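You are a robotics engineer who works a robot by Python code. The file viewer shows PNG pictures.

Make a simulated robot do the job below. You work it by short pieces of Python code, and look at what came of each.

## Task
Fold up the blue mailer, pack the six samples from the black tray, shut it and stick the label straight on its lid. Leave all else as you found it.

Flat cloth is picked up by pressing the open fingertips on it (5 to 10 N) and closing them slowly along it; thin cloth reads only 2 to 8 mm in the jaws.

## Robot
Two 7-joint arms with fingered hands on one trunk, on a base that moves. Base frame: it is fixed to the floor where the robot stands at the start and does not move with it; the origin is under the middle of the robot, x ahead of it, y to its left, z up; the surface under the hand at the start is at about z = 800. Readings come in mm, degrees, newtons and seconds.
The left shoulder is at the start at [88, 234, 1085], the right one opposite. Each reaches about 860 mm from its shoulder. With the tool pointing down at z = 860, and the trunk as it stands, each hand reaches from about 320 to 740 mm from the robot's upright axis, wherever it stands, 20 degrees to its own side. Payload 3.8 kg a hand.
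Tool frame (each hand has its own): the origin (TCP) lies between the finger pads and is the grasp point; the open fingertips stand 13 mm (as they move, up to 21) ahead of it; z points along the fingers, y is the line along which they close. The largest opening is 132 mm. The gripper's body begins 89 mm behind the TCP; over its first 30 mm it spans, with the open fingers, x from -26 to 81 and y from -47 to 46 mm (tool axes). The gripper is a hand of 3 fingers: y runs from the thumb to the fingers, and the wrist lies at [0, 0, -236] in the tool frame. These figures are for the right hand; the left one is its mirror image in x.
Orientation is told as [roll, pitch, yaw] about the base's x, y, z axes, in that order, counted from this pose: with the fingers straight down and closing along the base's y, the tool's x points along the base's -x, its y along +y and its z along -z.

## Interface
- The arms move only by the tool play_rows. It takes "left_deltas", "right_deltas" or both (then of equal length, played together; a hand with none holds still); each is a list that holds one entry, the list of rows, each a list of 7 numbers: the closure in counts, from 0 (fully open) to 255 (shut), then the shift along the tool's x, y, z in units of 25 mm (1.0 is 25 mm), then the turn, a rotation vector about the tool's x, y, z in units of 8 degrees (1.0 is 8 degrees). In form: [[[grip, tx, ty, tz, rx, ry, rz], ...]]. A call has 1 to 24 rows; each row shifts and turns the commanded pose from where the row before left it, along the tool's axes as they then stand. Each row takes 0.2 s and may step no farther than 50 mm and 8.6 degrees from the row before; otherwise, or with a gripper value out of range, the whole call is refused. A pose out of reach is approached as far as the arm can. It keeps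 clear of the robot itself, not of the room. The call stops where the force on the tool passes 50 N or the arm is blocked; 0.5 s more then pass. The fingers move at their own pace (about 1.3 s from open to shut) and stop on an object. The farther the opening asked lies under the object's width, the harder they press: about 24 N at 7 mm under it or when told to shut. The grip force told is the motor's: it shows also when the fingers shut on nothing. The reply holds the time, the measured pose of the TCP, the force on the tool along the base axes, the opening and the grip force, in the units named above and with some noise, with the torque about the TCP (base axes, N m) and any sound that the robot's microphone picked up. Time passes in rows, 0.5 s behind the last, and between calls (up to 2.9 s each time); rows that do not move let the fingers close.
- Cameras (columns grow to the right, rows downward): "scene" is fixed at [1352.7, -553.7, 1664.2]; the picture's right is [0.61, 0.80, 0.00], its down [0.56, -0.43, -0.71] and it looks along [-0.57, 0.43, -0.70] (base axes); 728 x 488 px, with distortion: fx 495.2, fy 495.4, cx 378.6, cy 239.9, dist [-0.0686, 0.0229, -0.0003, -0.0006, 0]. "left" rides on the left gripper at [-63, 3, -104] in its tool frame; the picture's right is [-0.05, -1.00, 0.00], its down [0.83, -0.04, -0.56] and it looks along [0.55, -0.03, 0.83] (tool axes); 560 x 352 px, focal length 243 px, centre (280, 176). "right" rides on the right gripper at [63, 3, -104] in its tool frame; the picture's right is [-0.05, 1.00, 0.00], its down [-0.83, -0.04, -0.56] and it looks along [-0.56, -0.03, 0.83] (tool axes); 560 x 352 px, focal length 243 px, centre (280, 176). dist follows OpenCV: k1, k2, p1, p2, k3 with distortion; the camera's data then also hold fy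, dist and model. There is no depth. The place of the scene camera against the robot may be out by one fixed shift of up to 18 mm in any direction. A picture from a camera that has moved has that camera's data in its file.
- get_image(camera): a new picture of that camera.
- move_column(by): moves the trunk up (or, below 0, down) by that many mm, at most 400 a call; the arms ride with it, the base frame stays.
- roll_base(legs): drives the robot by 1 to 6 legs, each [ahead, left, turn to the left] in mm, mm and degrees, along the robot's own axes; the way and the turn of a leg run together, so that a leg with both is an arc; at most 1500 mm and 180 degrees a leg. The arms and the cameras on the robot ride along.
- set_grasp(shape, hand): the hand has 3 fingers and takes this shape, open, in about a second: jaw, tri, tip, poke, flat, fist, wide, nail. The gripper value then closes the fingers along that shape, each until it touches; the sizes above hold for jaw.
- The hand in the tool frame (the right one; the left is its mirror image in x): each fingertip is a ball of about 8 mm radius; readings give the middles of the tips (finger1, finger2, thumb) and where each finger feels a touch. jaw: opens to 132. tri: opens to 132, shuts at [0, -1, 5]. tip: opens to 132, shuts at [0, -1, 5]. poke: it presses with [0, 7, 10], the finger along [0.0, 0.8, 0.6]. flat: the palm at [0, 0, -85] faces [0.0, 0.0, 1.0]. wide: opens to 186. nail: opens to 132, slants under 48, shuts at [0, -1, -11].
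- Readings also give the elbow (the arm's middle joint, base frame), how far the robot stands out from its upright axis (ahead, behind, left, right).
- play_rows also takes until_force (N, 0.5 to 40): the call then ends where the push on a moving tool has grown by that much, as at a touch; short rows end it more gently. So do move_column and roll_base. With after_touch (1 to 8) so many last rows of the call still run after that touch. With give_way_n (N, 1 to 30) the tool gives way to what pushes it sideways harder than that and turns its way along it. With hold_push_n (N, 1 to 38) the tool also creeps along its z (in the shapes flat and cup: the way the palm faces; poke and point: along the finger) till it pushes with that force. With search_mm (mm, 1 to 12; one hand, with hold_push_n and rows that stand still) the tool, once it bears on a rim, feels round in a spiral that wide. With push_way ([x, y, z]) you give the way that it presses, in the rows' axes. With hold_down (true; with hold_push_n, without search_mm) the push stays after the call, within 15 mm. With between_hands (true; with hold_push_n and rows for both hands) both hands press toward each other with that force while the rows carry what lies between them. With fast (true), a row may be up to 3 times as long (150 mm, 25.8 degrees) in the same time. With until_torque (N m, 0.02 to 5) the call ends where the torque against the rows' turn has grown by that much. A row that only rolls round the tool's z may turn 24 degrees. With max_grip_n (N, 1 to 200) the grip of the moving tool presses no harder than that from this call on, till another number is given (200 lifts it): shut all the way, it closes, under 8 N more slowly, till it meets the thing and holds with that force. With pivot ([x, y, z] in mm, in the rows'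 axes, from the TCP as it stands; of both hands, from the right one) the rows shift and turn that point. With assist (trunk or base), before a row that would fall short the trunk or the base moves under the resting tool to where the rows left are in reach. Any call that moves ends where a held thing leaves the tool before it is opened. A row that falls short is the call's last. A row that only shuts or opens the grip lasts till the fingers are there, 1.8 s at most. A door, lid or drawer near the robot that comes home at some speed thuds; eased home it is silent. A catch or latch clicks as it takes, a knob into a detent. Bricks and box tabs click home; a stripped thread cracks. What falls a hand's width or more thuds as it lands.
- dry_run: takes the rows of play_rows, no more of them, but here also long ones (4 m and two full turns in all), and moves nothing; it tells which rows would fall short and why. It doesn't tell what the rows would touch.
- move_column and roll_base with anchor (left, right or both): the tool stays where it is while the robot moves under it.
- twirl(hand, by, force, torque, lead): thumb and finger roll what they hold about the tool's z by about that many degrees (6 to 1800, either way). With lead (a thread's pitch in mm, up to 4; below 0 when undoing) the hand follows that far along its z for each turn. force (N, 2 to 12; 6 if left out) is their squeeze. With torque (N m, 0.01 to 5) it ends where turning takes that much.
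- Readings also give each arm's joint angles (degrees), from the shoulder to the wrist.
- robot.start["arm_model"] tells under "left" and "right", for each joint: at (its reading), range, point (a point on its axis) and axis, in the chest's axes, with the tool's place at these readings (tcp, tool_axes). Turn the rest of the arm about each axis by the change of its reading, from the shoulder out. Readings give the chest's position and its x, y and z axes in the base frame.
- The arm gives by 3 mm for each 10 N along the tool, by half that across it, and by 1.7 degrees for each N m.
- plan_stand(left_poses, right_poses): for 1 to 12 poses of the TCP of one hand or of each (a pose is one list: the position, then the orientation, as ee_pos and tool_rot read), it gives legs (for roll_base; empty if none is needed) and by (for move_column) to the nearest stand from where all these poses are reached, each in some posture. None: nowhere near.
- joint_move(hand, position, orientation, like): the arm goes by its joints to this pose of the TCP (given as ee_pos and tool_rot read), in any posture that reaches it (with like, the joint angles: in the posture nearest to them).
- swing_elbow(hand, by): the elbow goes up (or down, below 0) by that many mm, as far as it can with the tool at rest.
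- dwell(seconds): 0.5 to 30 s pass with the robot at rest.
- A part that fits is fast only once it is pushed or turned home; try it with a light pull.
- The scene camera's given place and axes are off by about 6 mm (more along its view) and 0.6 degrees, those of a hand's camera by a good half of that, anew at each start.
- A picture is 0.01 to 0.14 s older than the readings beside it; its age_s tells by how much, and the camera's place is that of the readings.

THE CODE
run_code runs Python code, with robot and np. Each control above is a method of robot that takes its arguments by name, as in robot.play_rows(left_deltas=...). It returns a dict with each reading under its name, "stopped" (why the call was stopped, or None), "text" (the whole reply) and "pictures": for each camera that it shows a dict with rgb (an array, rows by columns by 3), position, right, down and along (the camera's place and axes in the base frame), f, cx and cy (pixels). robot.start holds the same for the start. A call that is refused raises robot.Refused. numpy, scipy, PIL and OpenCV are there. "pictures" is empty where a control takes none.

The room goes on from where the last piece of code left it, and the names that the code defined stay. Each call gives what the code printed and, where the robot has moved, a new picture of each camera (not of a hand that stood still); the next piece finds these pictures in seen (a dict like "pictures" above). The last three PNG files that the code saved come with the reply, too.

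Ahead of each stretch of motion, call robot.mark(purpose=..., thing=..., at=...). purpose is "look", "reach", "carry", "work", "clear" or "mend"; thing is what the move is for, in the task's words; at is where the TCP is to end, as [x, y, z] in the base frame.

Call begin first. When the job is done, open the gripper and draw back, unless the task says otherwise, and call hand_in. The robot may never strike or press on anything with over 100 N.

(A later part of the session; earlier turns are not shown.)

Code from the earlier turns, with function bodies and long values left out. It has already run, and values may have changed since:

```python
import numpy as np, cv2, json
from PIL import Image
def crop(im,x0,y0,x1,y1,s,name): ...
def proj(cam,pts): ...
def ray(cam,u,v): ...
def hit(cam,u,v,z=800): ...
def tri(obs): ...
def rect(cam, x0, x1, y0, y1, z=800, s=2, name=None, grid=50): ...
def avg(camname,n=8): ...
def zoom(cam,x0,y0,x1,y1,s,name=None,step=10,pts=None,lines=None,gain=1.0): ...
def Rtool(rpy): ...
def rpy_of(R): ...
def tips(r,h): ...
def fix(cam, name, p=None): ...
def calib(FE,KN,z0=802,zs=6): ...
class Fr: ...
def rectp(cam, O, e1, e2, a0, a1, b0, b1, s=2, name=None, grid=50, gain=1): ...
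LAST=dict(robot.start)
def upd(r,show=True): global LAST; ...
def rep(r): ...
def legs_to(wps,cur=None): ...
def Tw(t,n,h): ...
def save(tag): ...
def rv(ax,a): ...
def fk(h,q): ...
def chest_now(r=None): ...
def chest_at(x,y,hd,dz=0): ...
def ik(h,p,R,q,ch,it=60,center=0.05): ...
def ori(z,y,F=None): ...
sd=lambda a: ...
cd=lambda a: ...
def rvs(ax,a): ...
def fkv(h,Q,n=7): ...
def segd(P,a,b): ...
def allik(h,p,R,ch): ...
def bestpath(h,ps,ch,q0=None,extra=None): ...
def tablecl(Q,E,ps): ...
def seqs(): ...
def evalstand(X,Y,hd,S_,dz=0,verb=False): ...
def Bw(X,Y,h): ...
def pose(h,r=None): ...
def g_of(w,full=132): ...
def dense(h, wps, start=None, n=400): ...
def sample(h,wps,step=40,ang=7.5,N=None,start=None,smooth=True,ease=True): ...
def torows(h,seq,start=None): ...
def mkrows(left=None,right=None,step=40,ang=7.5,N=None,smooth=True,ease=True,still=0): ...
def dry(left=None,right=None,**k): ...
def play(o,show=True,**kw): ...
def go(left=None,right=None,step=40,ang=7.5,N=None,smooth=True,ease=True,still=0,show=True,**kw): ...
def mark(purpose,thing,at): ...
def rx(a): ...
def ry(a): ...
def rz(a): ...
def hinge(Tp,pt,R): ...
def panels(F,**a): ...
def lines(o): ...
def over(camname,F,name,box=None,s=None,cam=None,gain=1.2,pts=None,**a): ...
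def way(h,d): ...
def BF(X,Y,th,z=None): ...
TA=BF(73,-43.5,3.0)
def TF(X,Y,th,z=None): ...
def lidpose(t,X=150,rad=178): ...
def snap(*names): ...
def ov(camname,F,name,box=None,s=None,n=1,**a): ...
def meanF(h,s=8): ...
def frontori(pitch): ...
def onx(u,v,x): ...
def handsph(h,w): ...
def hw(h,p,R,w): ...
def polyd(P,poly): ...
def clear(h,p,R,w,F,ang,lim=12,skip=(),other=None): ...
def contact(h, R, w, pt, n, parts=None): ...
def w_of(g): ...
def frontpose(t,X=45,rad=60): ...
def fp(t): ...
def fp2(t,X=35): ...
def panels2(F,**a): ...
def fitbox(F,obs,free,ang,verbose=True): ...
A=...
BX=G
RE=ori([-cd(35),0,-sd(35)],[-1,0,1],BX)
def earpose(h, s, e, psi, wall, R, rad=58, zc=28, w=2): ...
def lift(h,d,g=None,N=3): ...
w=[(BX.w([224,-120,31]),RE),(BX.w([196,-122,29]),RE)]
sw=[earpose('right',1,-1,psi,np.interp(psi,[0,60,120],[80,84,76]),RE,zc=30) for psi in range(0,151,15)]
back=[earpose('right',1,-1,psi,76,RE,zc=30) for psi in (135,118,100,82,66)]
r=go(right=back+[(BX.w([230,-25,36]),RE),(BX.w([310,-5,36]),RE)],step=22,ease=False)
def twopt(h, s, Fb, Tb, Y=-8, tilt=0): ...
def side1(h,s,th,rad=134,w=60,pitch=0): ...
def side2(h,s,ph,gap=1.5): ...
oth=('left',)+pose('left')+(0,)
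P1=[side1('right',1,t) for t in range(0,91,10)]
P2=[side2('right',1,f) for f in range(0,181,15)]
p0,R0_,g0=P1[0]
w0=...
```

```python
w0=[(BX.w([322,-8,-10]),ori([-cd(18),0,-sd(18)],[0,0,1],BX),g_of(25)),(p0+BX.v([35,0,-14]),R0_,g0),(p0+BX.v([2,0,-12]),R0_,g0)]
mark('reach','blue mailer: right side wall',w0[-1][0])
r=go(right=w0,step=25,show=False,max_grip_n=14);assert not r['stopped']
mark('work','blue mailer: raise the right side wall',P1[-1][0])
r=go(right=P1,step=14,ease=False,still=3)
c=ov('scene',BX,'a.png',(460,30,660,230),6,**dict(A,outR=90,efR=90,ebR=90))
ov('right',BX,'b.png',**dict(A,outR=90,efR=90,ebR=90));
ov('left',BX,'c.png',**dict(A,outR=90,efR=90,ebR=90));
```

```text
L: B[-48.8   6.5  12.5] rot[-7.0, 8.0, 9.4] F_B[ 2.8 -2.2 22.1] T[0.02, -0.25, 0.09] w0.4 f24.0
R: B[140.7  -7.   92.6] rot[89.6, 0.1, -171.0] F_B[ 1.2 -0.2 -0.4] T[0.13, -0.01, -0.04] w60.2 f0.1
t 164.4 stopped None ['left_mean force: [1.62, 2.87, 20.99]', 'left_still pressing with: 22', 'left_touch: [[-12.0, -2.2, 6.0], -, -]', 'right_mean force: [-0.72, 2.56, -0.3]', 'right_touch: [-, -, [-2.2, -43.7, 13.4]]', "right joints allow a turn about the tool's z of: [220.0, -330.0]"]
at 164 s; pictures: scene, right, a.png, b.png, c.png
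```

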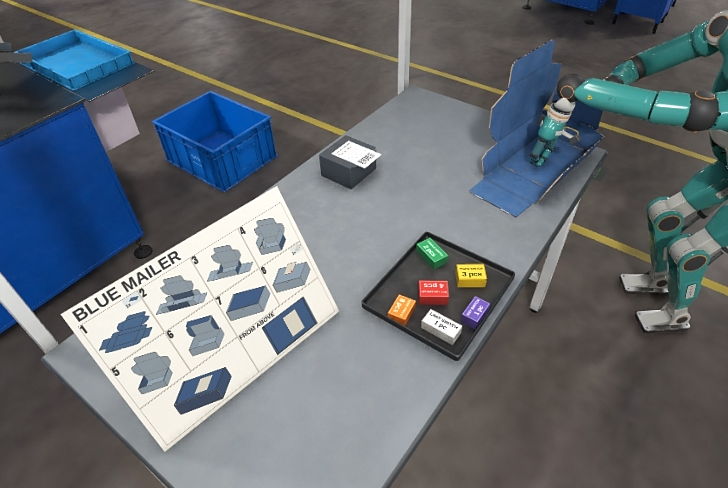

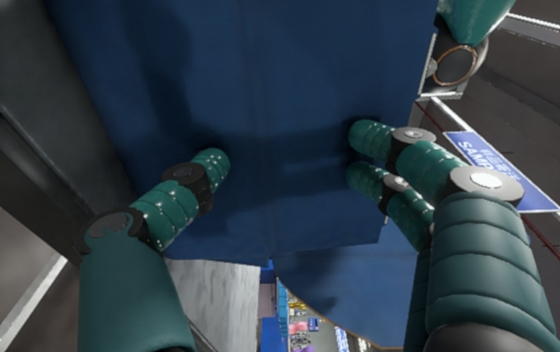

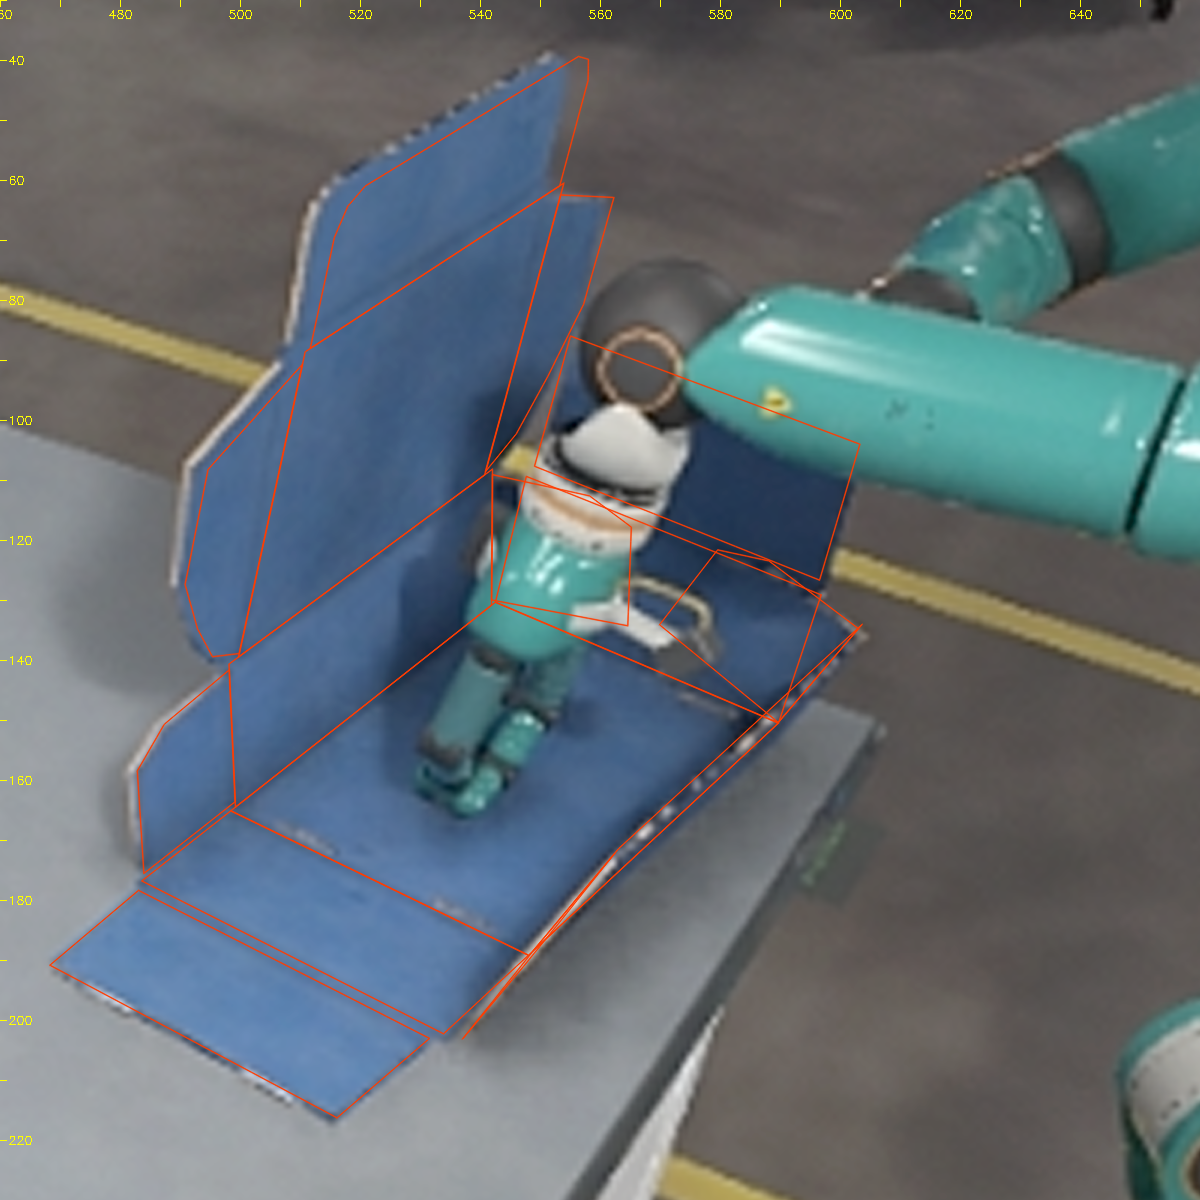

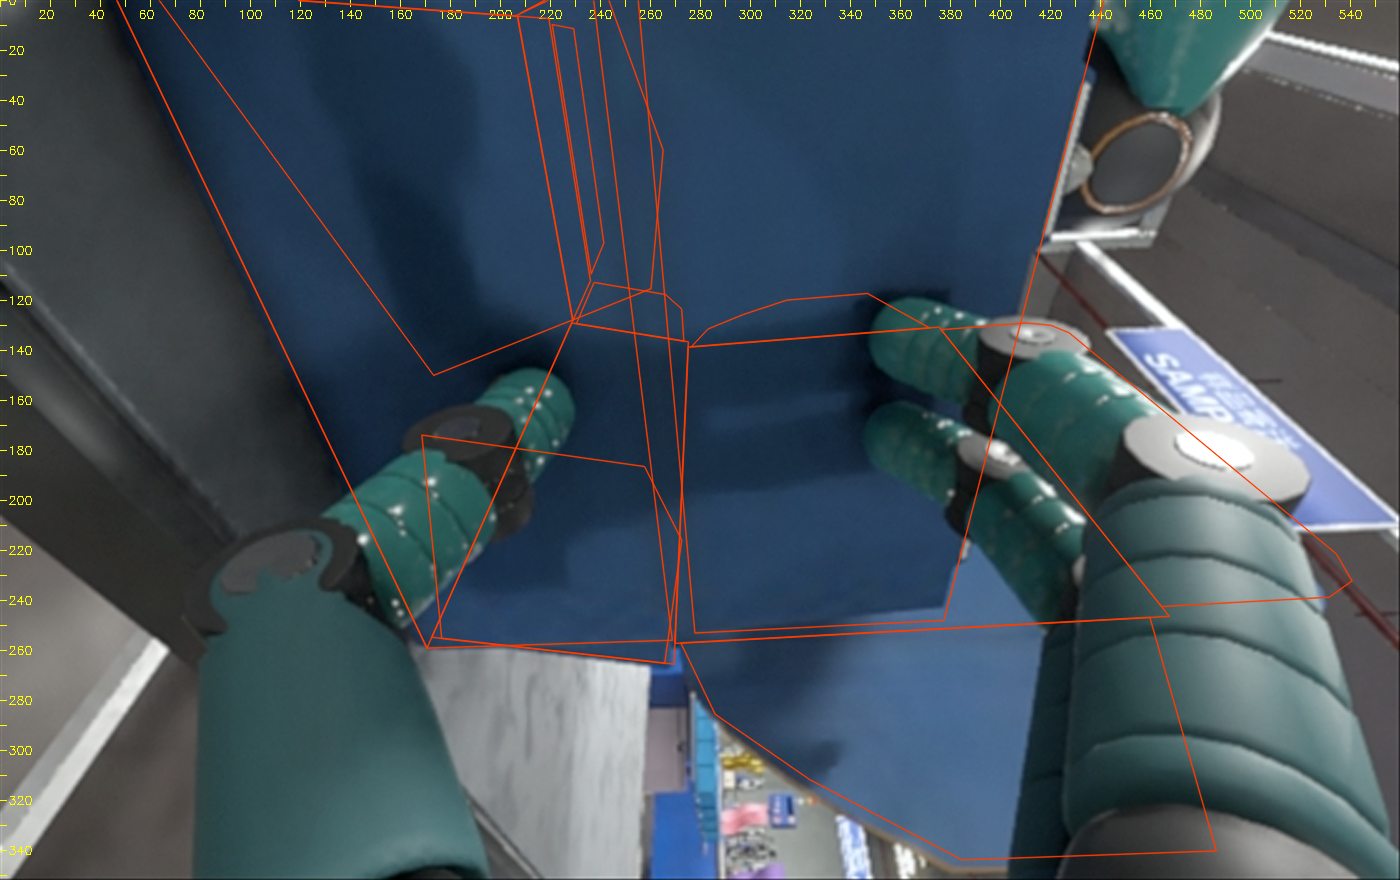

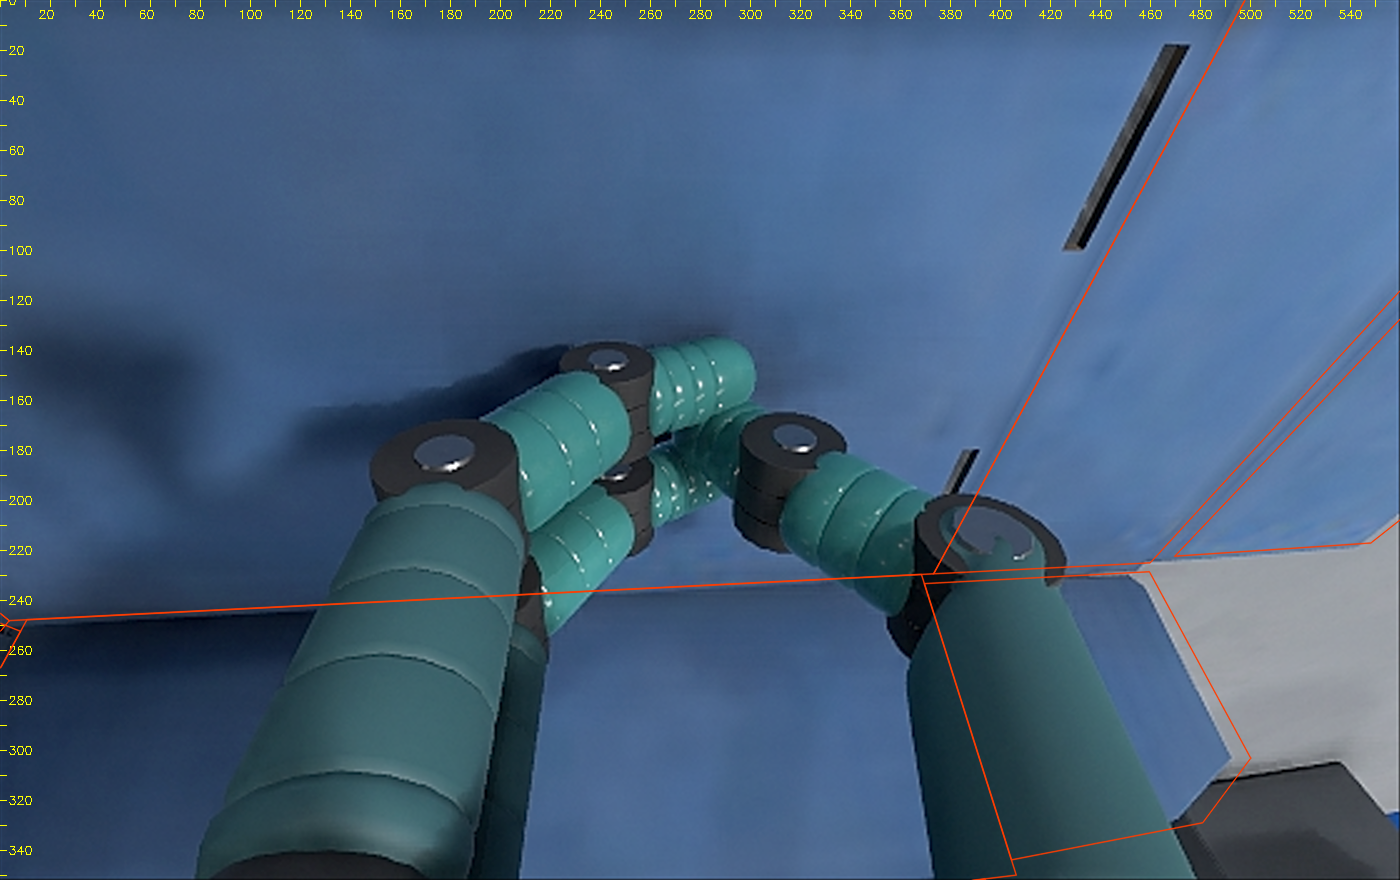

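```python
mark('work','blue mailer: roll the right inner wall over the ears',P2[-1][0])
r=go(right=P2[1:9],step=8,ang=5,ease=False,still=3)
a=dict(A,outR=90,efR=92,ebR=92,inR=120,front=84,back=84)
c=ov('scene',BX,'a.png',(460,30,660,230),6,**a)
ov('right',BX,'b.png',**a);
ov('right',None,'c.png',gain=1.8);
```

```text
L: B[-48.6   6.4  12.4] rot[-7.3, 8.2, 9.4] F_B[-1.3  0.3 22. ] T[-0.07, -0.2, 0.04] w0.4 f23.9
R: B[101.4  -9.6  83.2] rot[14.2, -4.4, -171.8] F_B[ 4.   2.8 39.2] T[-1.31, -0.7, -0.05] w51.1 f0.0
t 168.8 stopped None ['left_mean force: [-0.27, -1.13, 21.5]', 'left_still pressing with: 22', 'left_touch: [-, -, [-3.2, -1.0, 5.8]]', 'right_mean force: [-2.51, 3.55, 38.5]', 'right_touch: [[15.6, 34.5, 13.7], [-7.0, 33.4, 15.0], -]', "right joints allow a turn about the tool's z of: [170.0, -190.0]"]
at 169 s; pictures: scene, right, a.png, b.png, c.png
```

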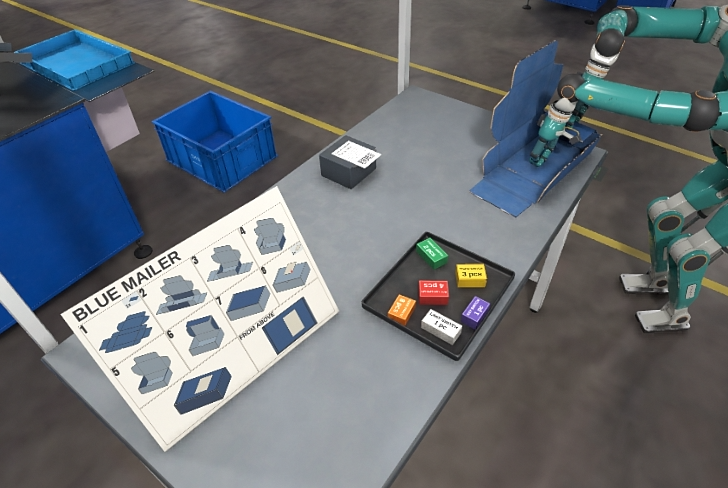

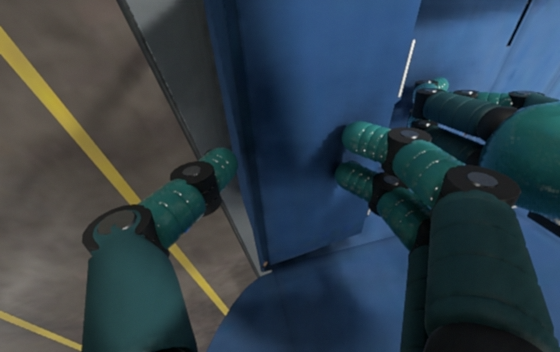

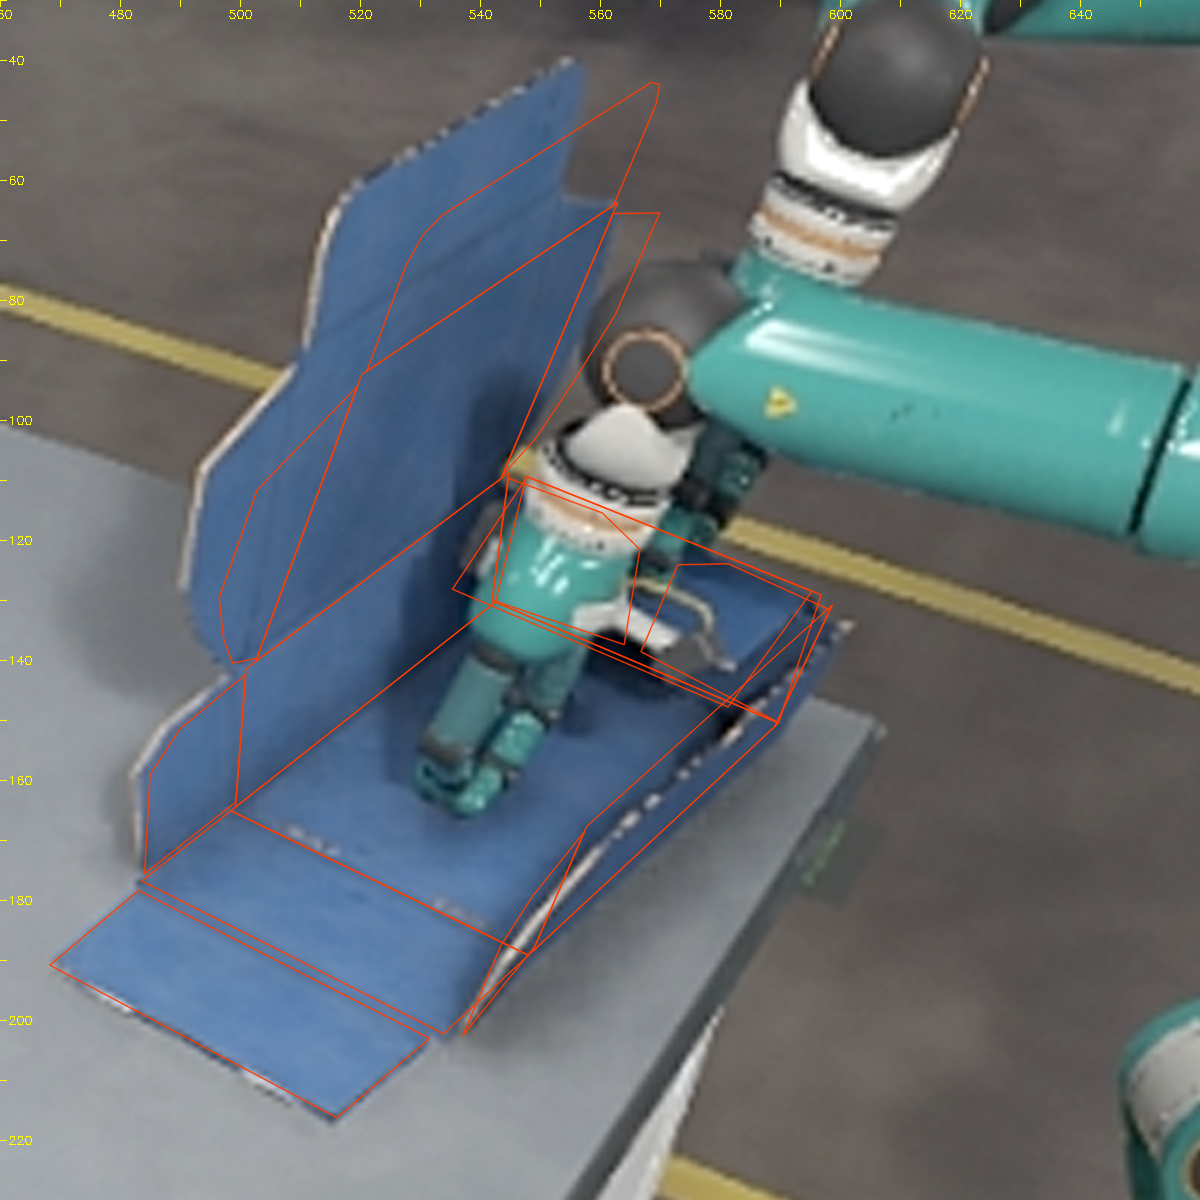

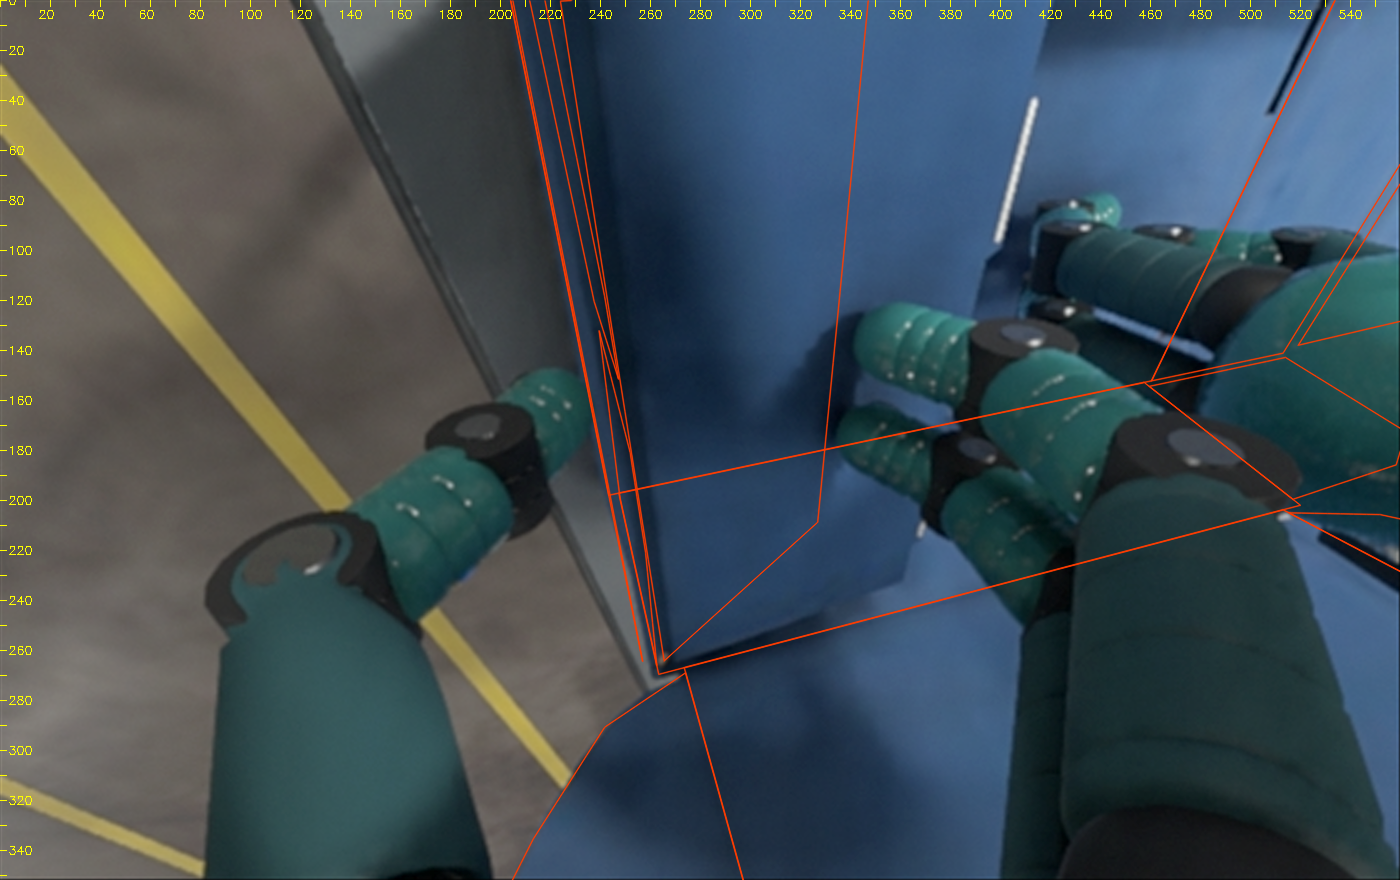

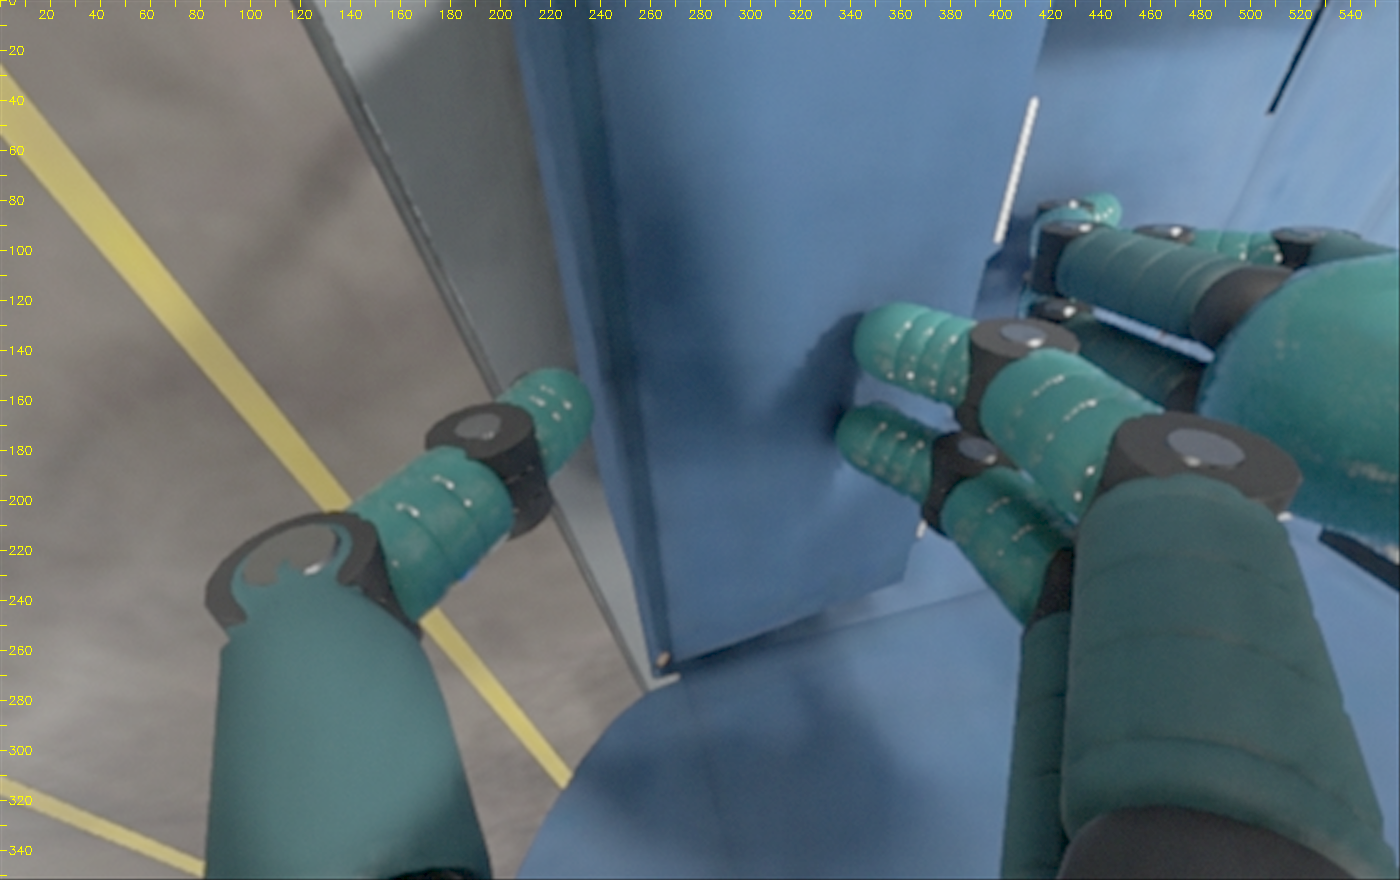

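```python
c1=avg('scene',6)
p,R=pose('right')
mark('mend','blue mailer: ease off the right inner wall',p+[0,0,2])
r=go(right=[(p+[0,0,21],R)],N=4,ease=False,still=3)
c2=avg('scene',6)
Image.fromarray(np.hstack([zoom(c1,540,105,612,170,11,gain=2.2),zoom(c2,540,105,612,170,11,gain=2.2)])).save('a.png')
ov('right',None,'b.png',gain=1.8,n=3);
ov('left',None,'c.png',gain=1.8,n=3);
```

```text
L: B[-48.8   6.6  12.4] rot[-7.1, 8.0, 9.3] F_B[ 1.9 -1.9 22.9] T[-0.06, -0.23, 0.06] w0.4 f23.6
R: B[102.9 -10.6  87.6] rot[11.4, -4.6, -171.7] F_B[-0.9  1.1 10.3] T[-0.38, -0.19, -0.06] w50.8 f0.0
t 170.6 stopped None ['left_mean force: [1.73, 1.95, 22.37]', 'left_still pressing with: 22', 'left_touch: [[-12.0, -2.4, 5.8], -, -]', 'right_mean force: [-0.77, -0.45, 12.33]', 'right_touch: [[16.6, 33.8, 14.2], -, -]', "right joints allow a turn about the tool's z of: [160.0, -190.0]"]
at 171 s; pictures: scene, right, a.png, b.png, c.png
```

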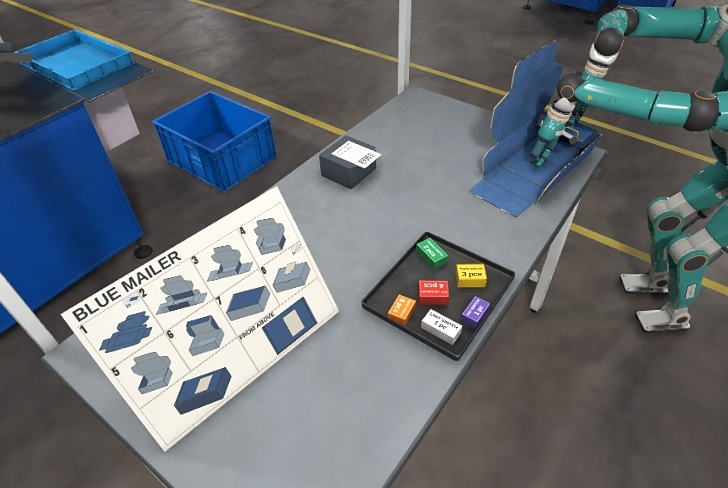

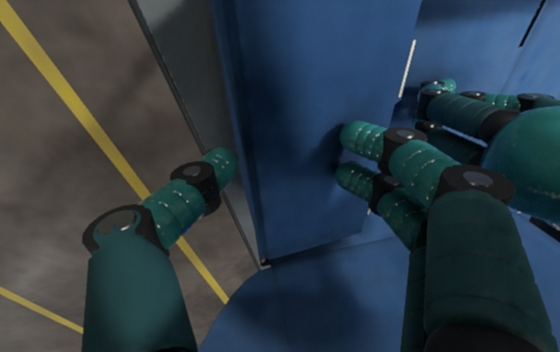

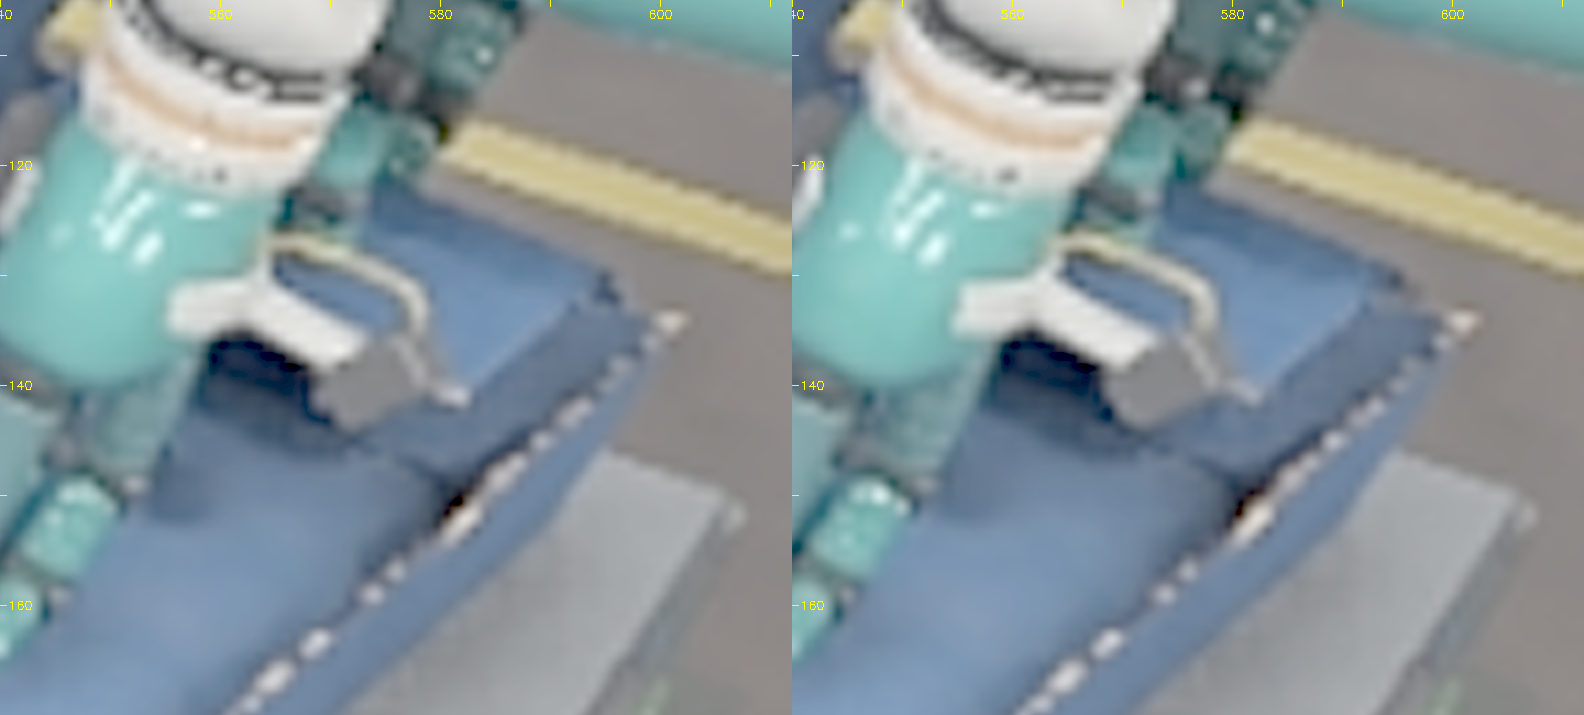

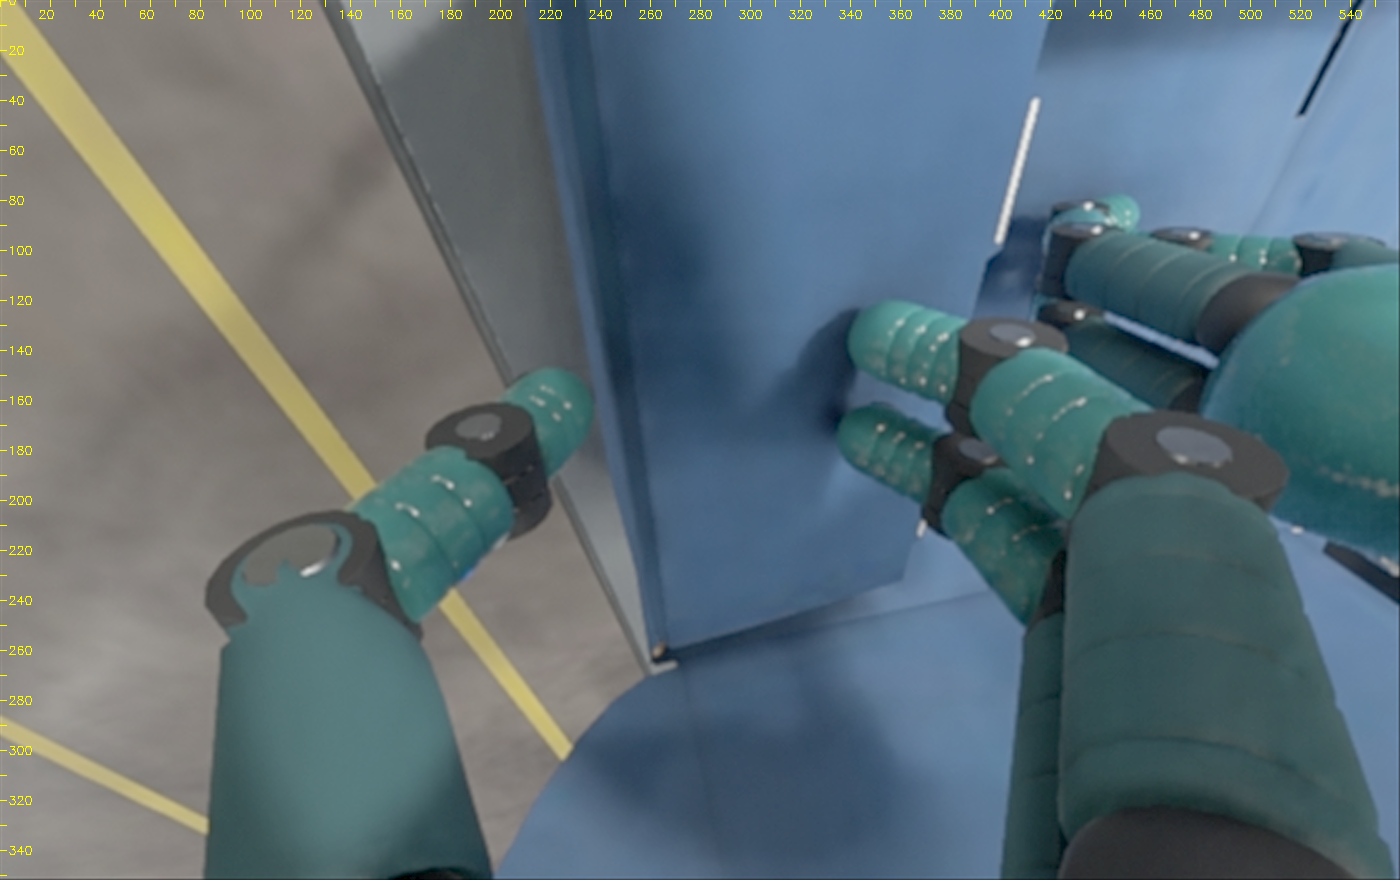

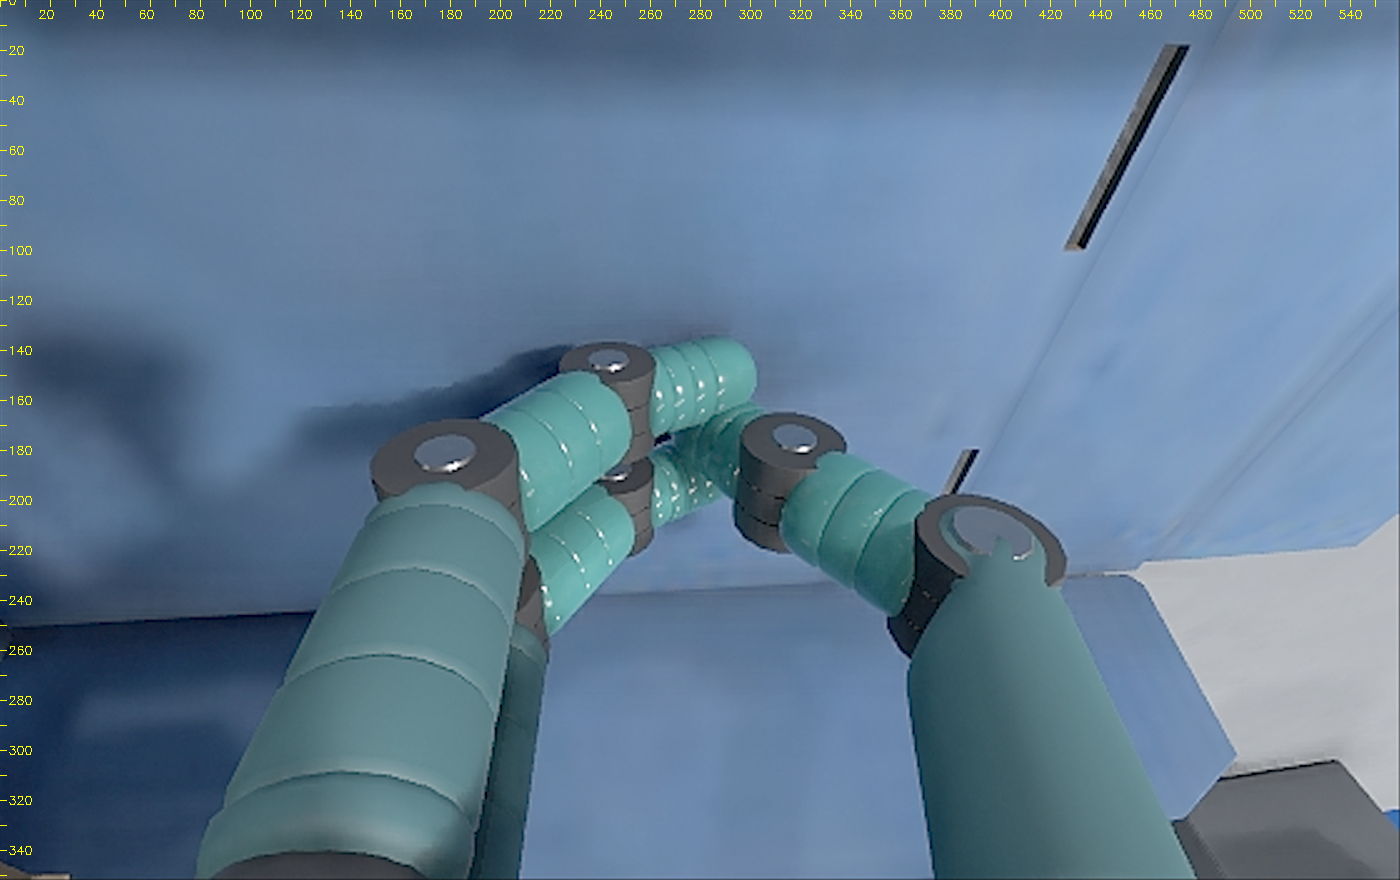

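```python
A.update(front=78.5,back=77,lid=15,outR=90,inR=90,efR=92,ebR=92,efL=-5,ebL=0)
REL=ori([cd(35),0,-sd(35)],[1,0,1],BX)
def seqsL():
    S_={}
    S_['earB']=('left',[(BX.w([-225,116,30]),REL)]+[earpose('left',-1,1,p,78,REL) for p in (0,60,120,150)])
    S_['earF']=('left',[(BX.w([-225,-120,30]),REL)]+[earpose('left',-1,-1,p,78,REL) for p in (0,60,120,150)])
    S_['D']=('left',[(BX.w([-105,0,85]),ori([1,0,-.3],[0,1,0],BX))])
    S_['D_']=('left',[(BX.w([-105,0,85]),ori([1,0,-.3],[0,-1,0],BX))])
    S_['Lside']=('left',[side1('left',-1,t,pitch=p)[:2] for t,p in((15,20),(45,10),(90,0))]+[side2('left',-1,f)[:2] for f in range(30,181,30)])
    S_['Rside']=('right',[side2('right',1,f)[:2] for f in range(90,181,30)])
    S_['Rhold']=('right',[(BX.w([50,0,14]),ori([.1,.14,-1],[-1,0,0],BX))])
    S_['Lflap']=('left',[(BX.w([-165,110,190]),ori([1,0,-.2],[1,0,1],BX))])
    S_['Rflap']=('right',[(BX.w([165,110,190]),ori([-1,0,-.2],[-1,0,1],BX))])
    return S_
def evalBX(X,Y,hd,S_,dz=0,verb=False):
    p=BX.w([X,Y,0]);ch=chest_at(p[0],p[1],BX.th+hd,dz);o={}
    for k,(h,ps) in S_.items():
        b,qs,Es=bestpath(h,ps,ch,extra=tablecl);o[k]=round(float(b))
        if verb: print(k,qs[0],qs[-1],BX.l(Es[0]),BX.l(Es[-1]))
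    print((X,Y,hd,dz),'TA',TA.l(p)[:2],o)
SL=seqsL()
print(BX.l(list(LAST['robot x, y, heading'][:2])+[0]),LAST['robot x, y, heading'][2]-BX.th+360)
for s_ in [(-60,-520,90),(-60,-480,90),(-100,-490,85),(-140,-490,80),(-40,-470,85),(-100,-520,80),(0,-460,90)]: evalBX(*s_,SL)
evalBX(-60,-480,90,SL,0,True)
```

```text
[ 514.4 -442.3 -801.3] 133.7008292232022
(-60, -520, 90, 0) TA [ -96.9 -527.9] {'earB': 25, 'earF': 24, 'D': 25, 'D_': 25, 'Lside': 24, 'Rside': 25, 'Rhold': 25, 'Lflap': 25, 'Rflap': 25}
(-60, -480, 90, 0) TA [ -91.9 -488.2] {'earB': 25, 'earF': 16, 'D': 25, 'D_': 25, 'Lside': 24, 'Rside': 25, 'Rhold': 25, 'Lflap': 25, 'Rflap': 25}
(-100, -490, 85, 0) TA [-132.8 -493.1] {'earB': 25, 'earF': 12, 'D': 25, 'D_': 25, 'Lside': 24, 'Rside': 25, 'Rhold': 25, 'Lflap': 25, 'Rflap': 25}
(-140, -490, 80, 0) TA [-172.5 -488.1] {'earB': 25, 'earF': 7, 'D': 25, 'D_': 25, 'Lside': 23, 'Rside': 25, 'Rhold': 25, 'Lflap': 25, 'Rflap': -99}
(-40, -470, 85, 0) TA [ -70.8 -480.8] {'earB': 25, 'earF': 13, 'D': 25, 'D_': 25, 'Lside': 21, 'Rside': 25, 'Rhold': 25, 'Lflap': 25, 'Rflap': 25}
(-100, -520, 80, 0) TA [-136.6 -522.9] {'earB': 25, 'earF': 15, 'D': 25, 'D_': 25, 'Lside': 24, 'Rside': 25, 'Rhold': 25, 'Lflap': 25, 'Rflap': -99}
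(0, -460, 90, 0) TA [ -29.8 -475.9] {'earB': 25, 'earF': 18, 'D': 25, 'D_': 25, 'Lside': 22, 'Rside': 22, 'Rhold': 25, 'Lflap': 25, 'Rflap': 25}
earB [ 80.  64. -54.  72. 134. -67. -80.] [ 90.  65. -72. 100. 129. -39. -62.] [-515.2 -164.7  202. ] [-505.1 -149.1  229.6]
earF [ 23.  66.   0. 127. -71.  66. 125.] [ 64.  62. -42. 117. -80.  49. 141.] [-588.5 -361.7  119. ] [-529.  -205.4  144.3]
D [ 120.   72. -120.  108.   31.   37.  136.] [ 120.   72. -120.  108.   31.   37.  136.] [-506.4 -154.2  340.2] [-506.4 -154.2  340.2]
D_ [ 120.   72. -120.  108.   31.   37.  -44.] [ 120.   72. -120.  108.   31.   37.  -44.] [-506.4 -154.2  340.2] [-506.4 -154.2  340.2]
Lside [ 39.  63. -18.  89. 133. -71. -89.] [116.  52. -84. 110.  89. -81.  -5.] [-565.1 -296.4  109.9] [-407.7  -90.3  317.5]
Rside [ 78.  78. -42. 117. 101. -72. -34.] [ 98.  70. -66. 119.  85. -88. -18.] [ 443.5 -211.1  250.1] [ 391.9 -151.1  275.7]
Rhold [ 140.   50. -120.  113.   96.  -57.   -5.] [ 140.   50. -120.  113.   96.  -57.   -5.] [ 257.9 -110.   420.2] [ 257.9 -110.   420.2]
Lflap [ 126.   70. -120.   80.   27.   62.   65.] [ 126.   70. -120.   80.   27.   62.   65.] [-488.1 -145.2  362.8] [-488.1 -145.2  362.8]
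Rflap [ 121.   76. -120.   67.   22.   80.   67.] [ 121.   76. -120.   67.   22.   80.   67.] [ 398.8 -167.9  346.9] [ 398.8 -167.9  346.9]
(-60, -480, 90, 0) TA [ -91.9 -488.2] {'earB': 25, 'earF': 16, 'D': 25, 'D_': 25, 'Lside': 24, 'Rside': 25, 'Rhold': 25, 'Lflap': 25, 'Rflap': 25}
at 171 s; pictures: none, as the robot has not moved
```

```python
rb=LAST['robot x, y, heading'];RBF=Fr(rb[0],rb[1],rb[2])
mark('clear','blue mailer: left hand out of the box',RBF.w([390,300,930]))
lift('left',np.array([0,0,45.]),g_of(4),N=3)
p,R=pose('left');print(BX.l(p))
Rt=ori([0,-cd(45),-sd(45)],[0,-1,0],RBF)
wl=[(BX.w([-50,-15,110]),R),(BX.w([-48,-140,140]),ori([.1,.2,-1],[1,.2,0],BX)),(RBF.w([390,290,930]),Rt)]
for p,R,g in sample('left',wl): print(BX.l(p),clear('left',p,R,4,BX,A,other=('right',)+pose('right')+(50,)))
r=dry(left=wl)
if 'every row' in r['text']:
    r=go(left=wl)
    print(LAST['left_joint angles'])
```

```text
[-50.1   4.6  42.7]
[-50.1   2.6  63.5] []
[-50.1  -9.  101.6] []
[-50.  -29.1 118.8] []
[-50.1 -66.  130.7] []
[ -49.4 -109.7  138.1] []
[ -47.3 -148.5  140. ] []
[ -42.1 -183.4  139.9] []
[ -33.8 -217.6  139.6] []
[ -22.5 -251.2  138.7] []
[  -8.6 -283.9  137.1] []
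[   7.8 -315.9  134.6] []
[  26.3 -347.   130.8] []
[  35.3 -360.7  128.7] []
13 rows: every row is in reach
left fingertips at the last pose, as now bent (base frame): [[1043.0, 658.0, 936.0], [1028.0, 639.0, 936.0], [1048.0, 639.0, 922.0]]
L: B[  35.9 -358.1  130.1] rot[45.0, -0.1, 53.0] F_B[-0.6 -0.6  0.4] T[-0.01, 0.02, 0.0] w2.6 f0.1
R: B[101.6  -9.4  85.8] rot[11.0, -4.5, -171.5] F_B[ 0.5 -0.1 11.4] T[-0.34, -0.23, 0.03] w50.9 f0.0
t 175.8 stopped None ['right_touch: [[16.2, 33.1, 13.6], -, -]', "left joints allow a turn about the tool's z of: [80.0, -260.0]"]
[74.8, 116.2, -59.8, 115.7, 153.5, -61.9, -87.6]
at 176 s; pictures: scene, left
```

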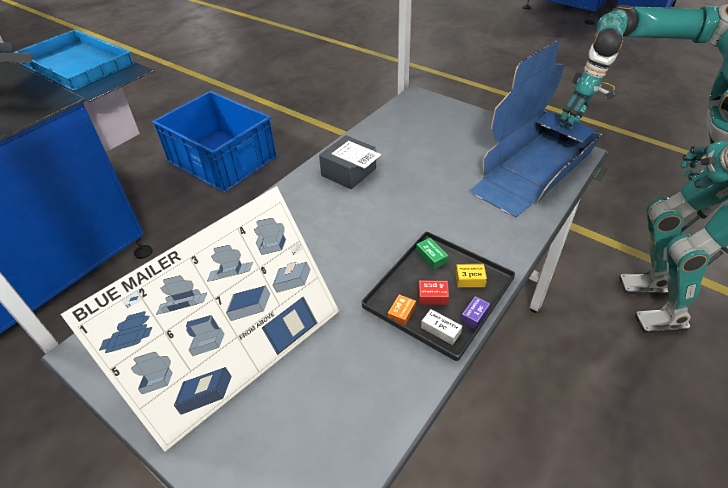

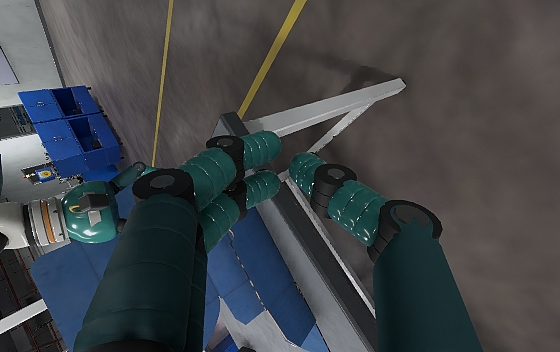

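```python
c=avg('scene',8)
Image.fromarray(np.hstack([zoom(c,520,95,612,165,9,gain=2.4),over('scene',BX,None,(520,95,612,165),9,cam=c,gain=2.4,**A)])).save('a.png')
```

```text
at 176 s; pictures: a.png
```

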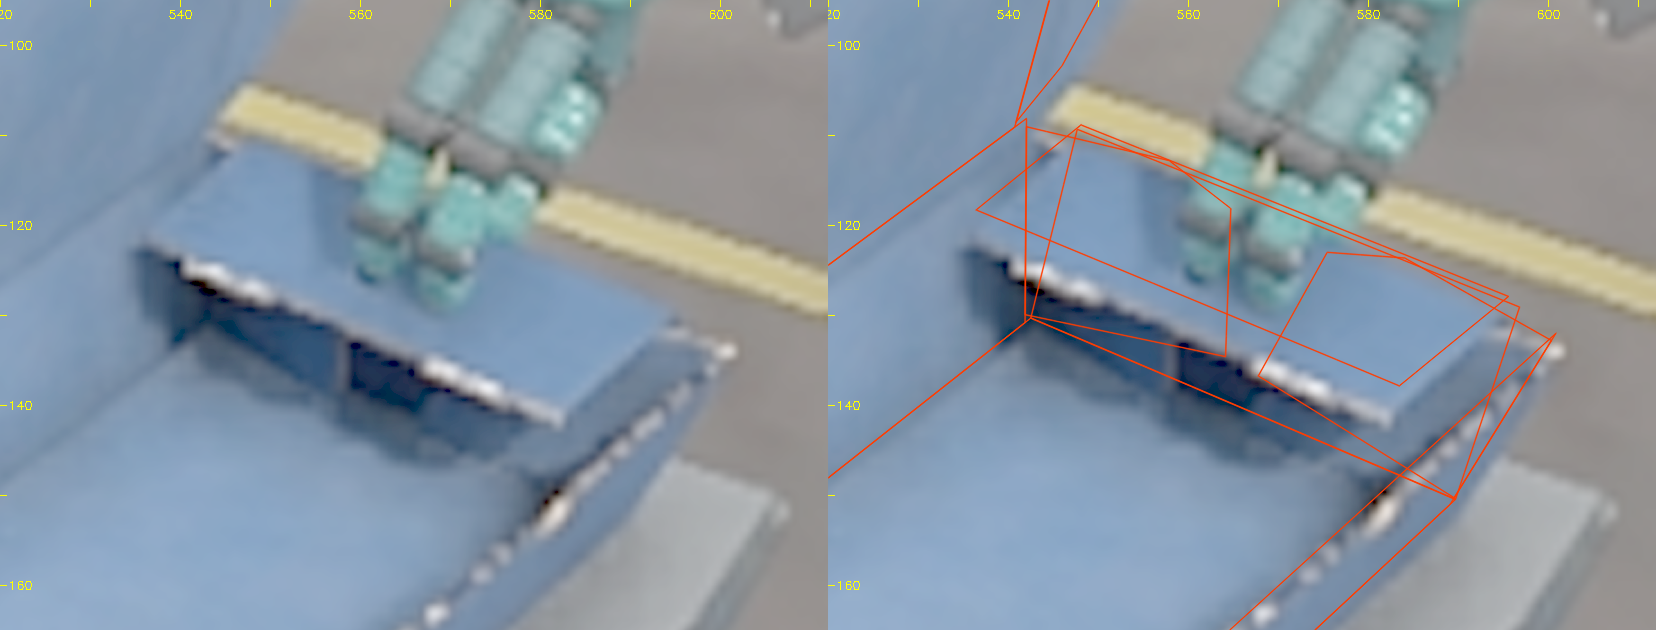

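```python
p,R=pose('right')
r=go(right=[(p+[0,0,3],R)],N=1,ease=False,still=2)
q=BX.w([-50,-520,0]);lg=legs_to([(q[0],q[1],BX.th+90)]);print(lg)
mark('reach','blue mailer: left ears',BX.w([-340,-130,130]))
r=upd(robot.roll_base(legs=lg,anchor='right'))
print(BX.l(list(LAST['robot x, y, heading'][:2])+[0]),LAST['robot x, y, heading'][2]-BX.th+360)
ov('scene',BX,'a.png',(460,30,660,230),6,**A)
ov('left',BX,'b.png',**A);
```

```text
L: B[  35.8 -358.   131.5] rot[45.0, -0.1, 53.0] F_B[ 0.1  0.5 -0.4] T[0.02, 0.02, -0.01] w2.6 f0.1
R: B[101.4 -10.2  86. ] rot[10.7, -4.6, -171.4] F_B[-0.  -0.7  7.8] T[-0.25, -0.21, 0.03] w50.8 f0.0
t 176.5 stopped None ['left_mean force: [-0.15, -0.01, -0.26]', 'right_mean force: [0.99, 0.41, 7.66]', 'right_touch: [[15.6, 33.8, 14.2], -, -]', "right joints allow a turn about the tool's z of: [160.0, -190.0]"]
[[141.42952243569684, 566.4662433648768, -43.70082922320216]]
L: B[-339.  -129.4  130.6] rot[45.0, -0.1, 9.6] F_B[-0.4  0.3 -0.3] T[0.03, -0.02, 0.01] w2.6 f0.1
R: B[101.6  -7.6  84.6] rot[10.4, -4.8, -171.5] F_B[1.1 0.4 6.3] T[-0.21, -0.12, 0.01] w50.7 f0.1
t 188.5 stopped None ['right_touch: [[15.8, 34.7, 15.4], -, -]']
[ -42.4 -520.  -801.3] 90.40082922320221
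at 189 s; pictures: scene, left, a.png, b.png
```

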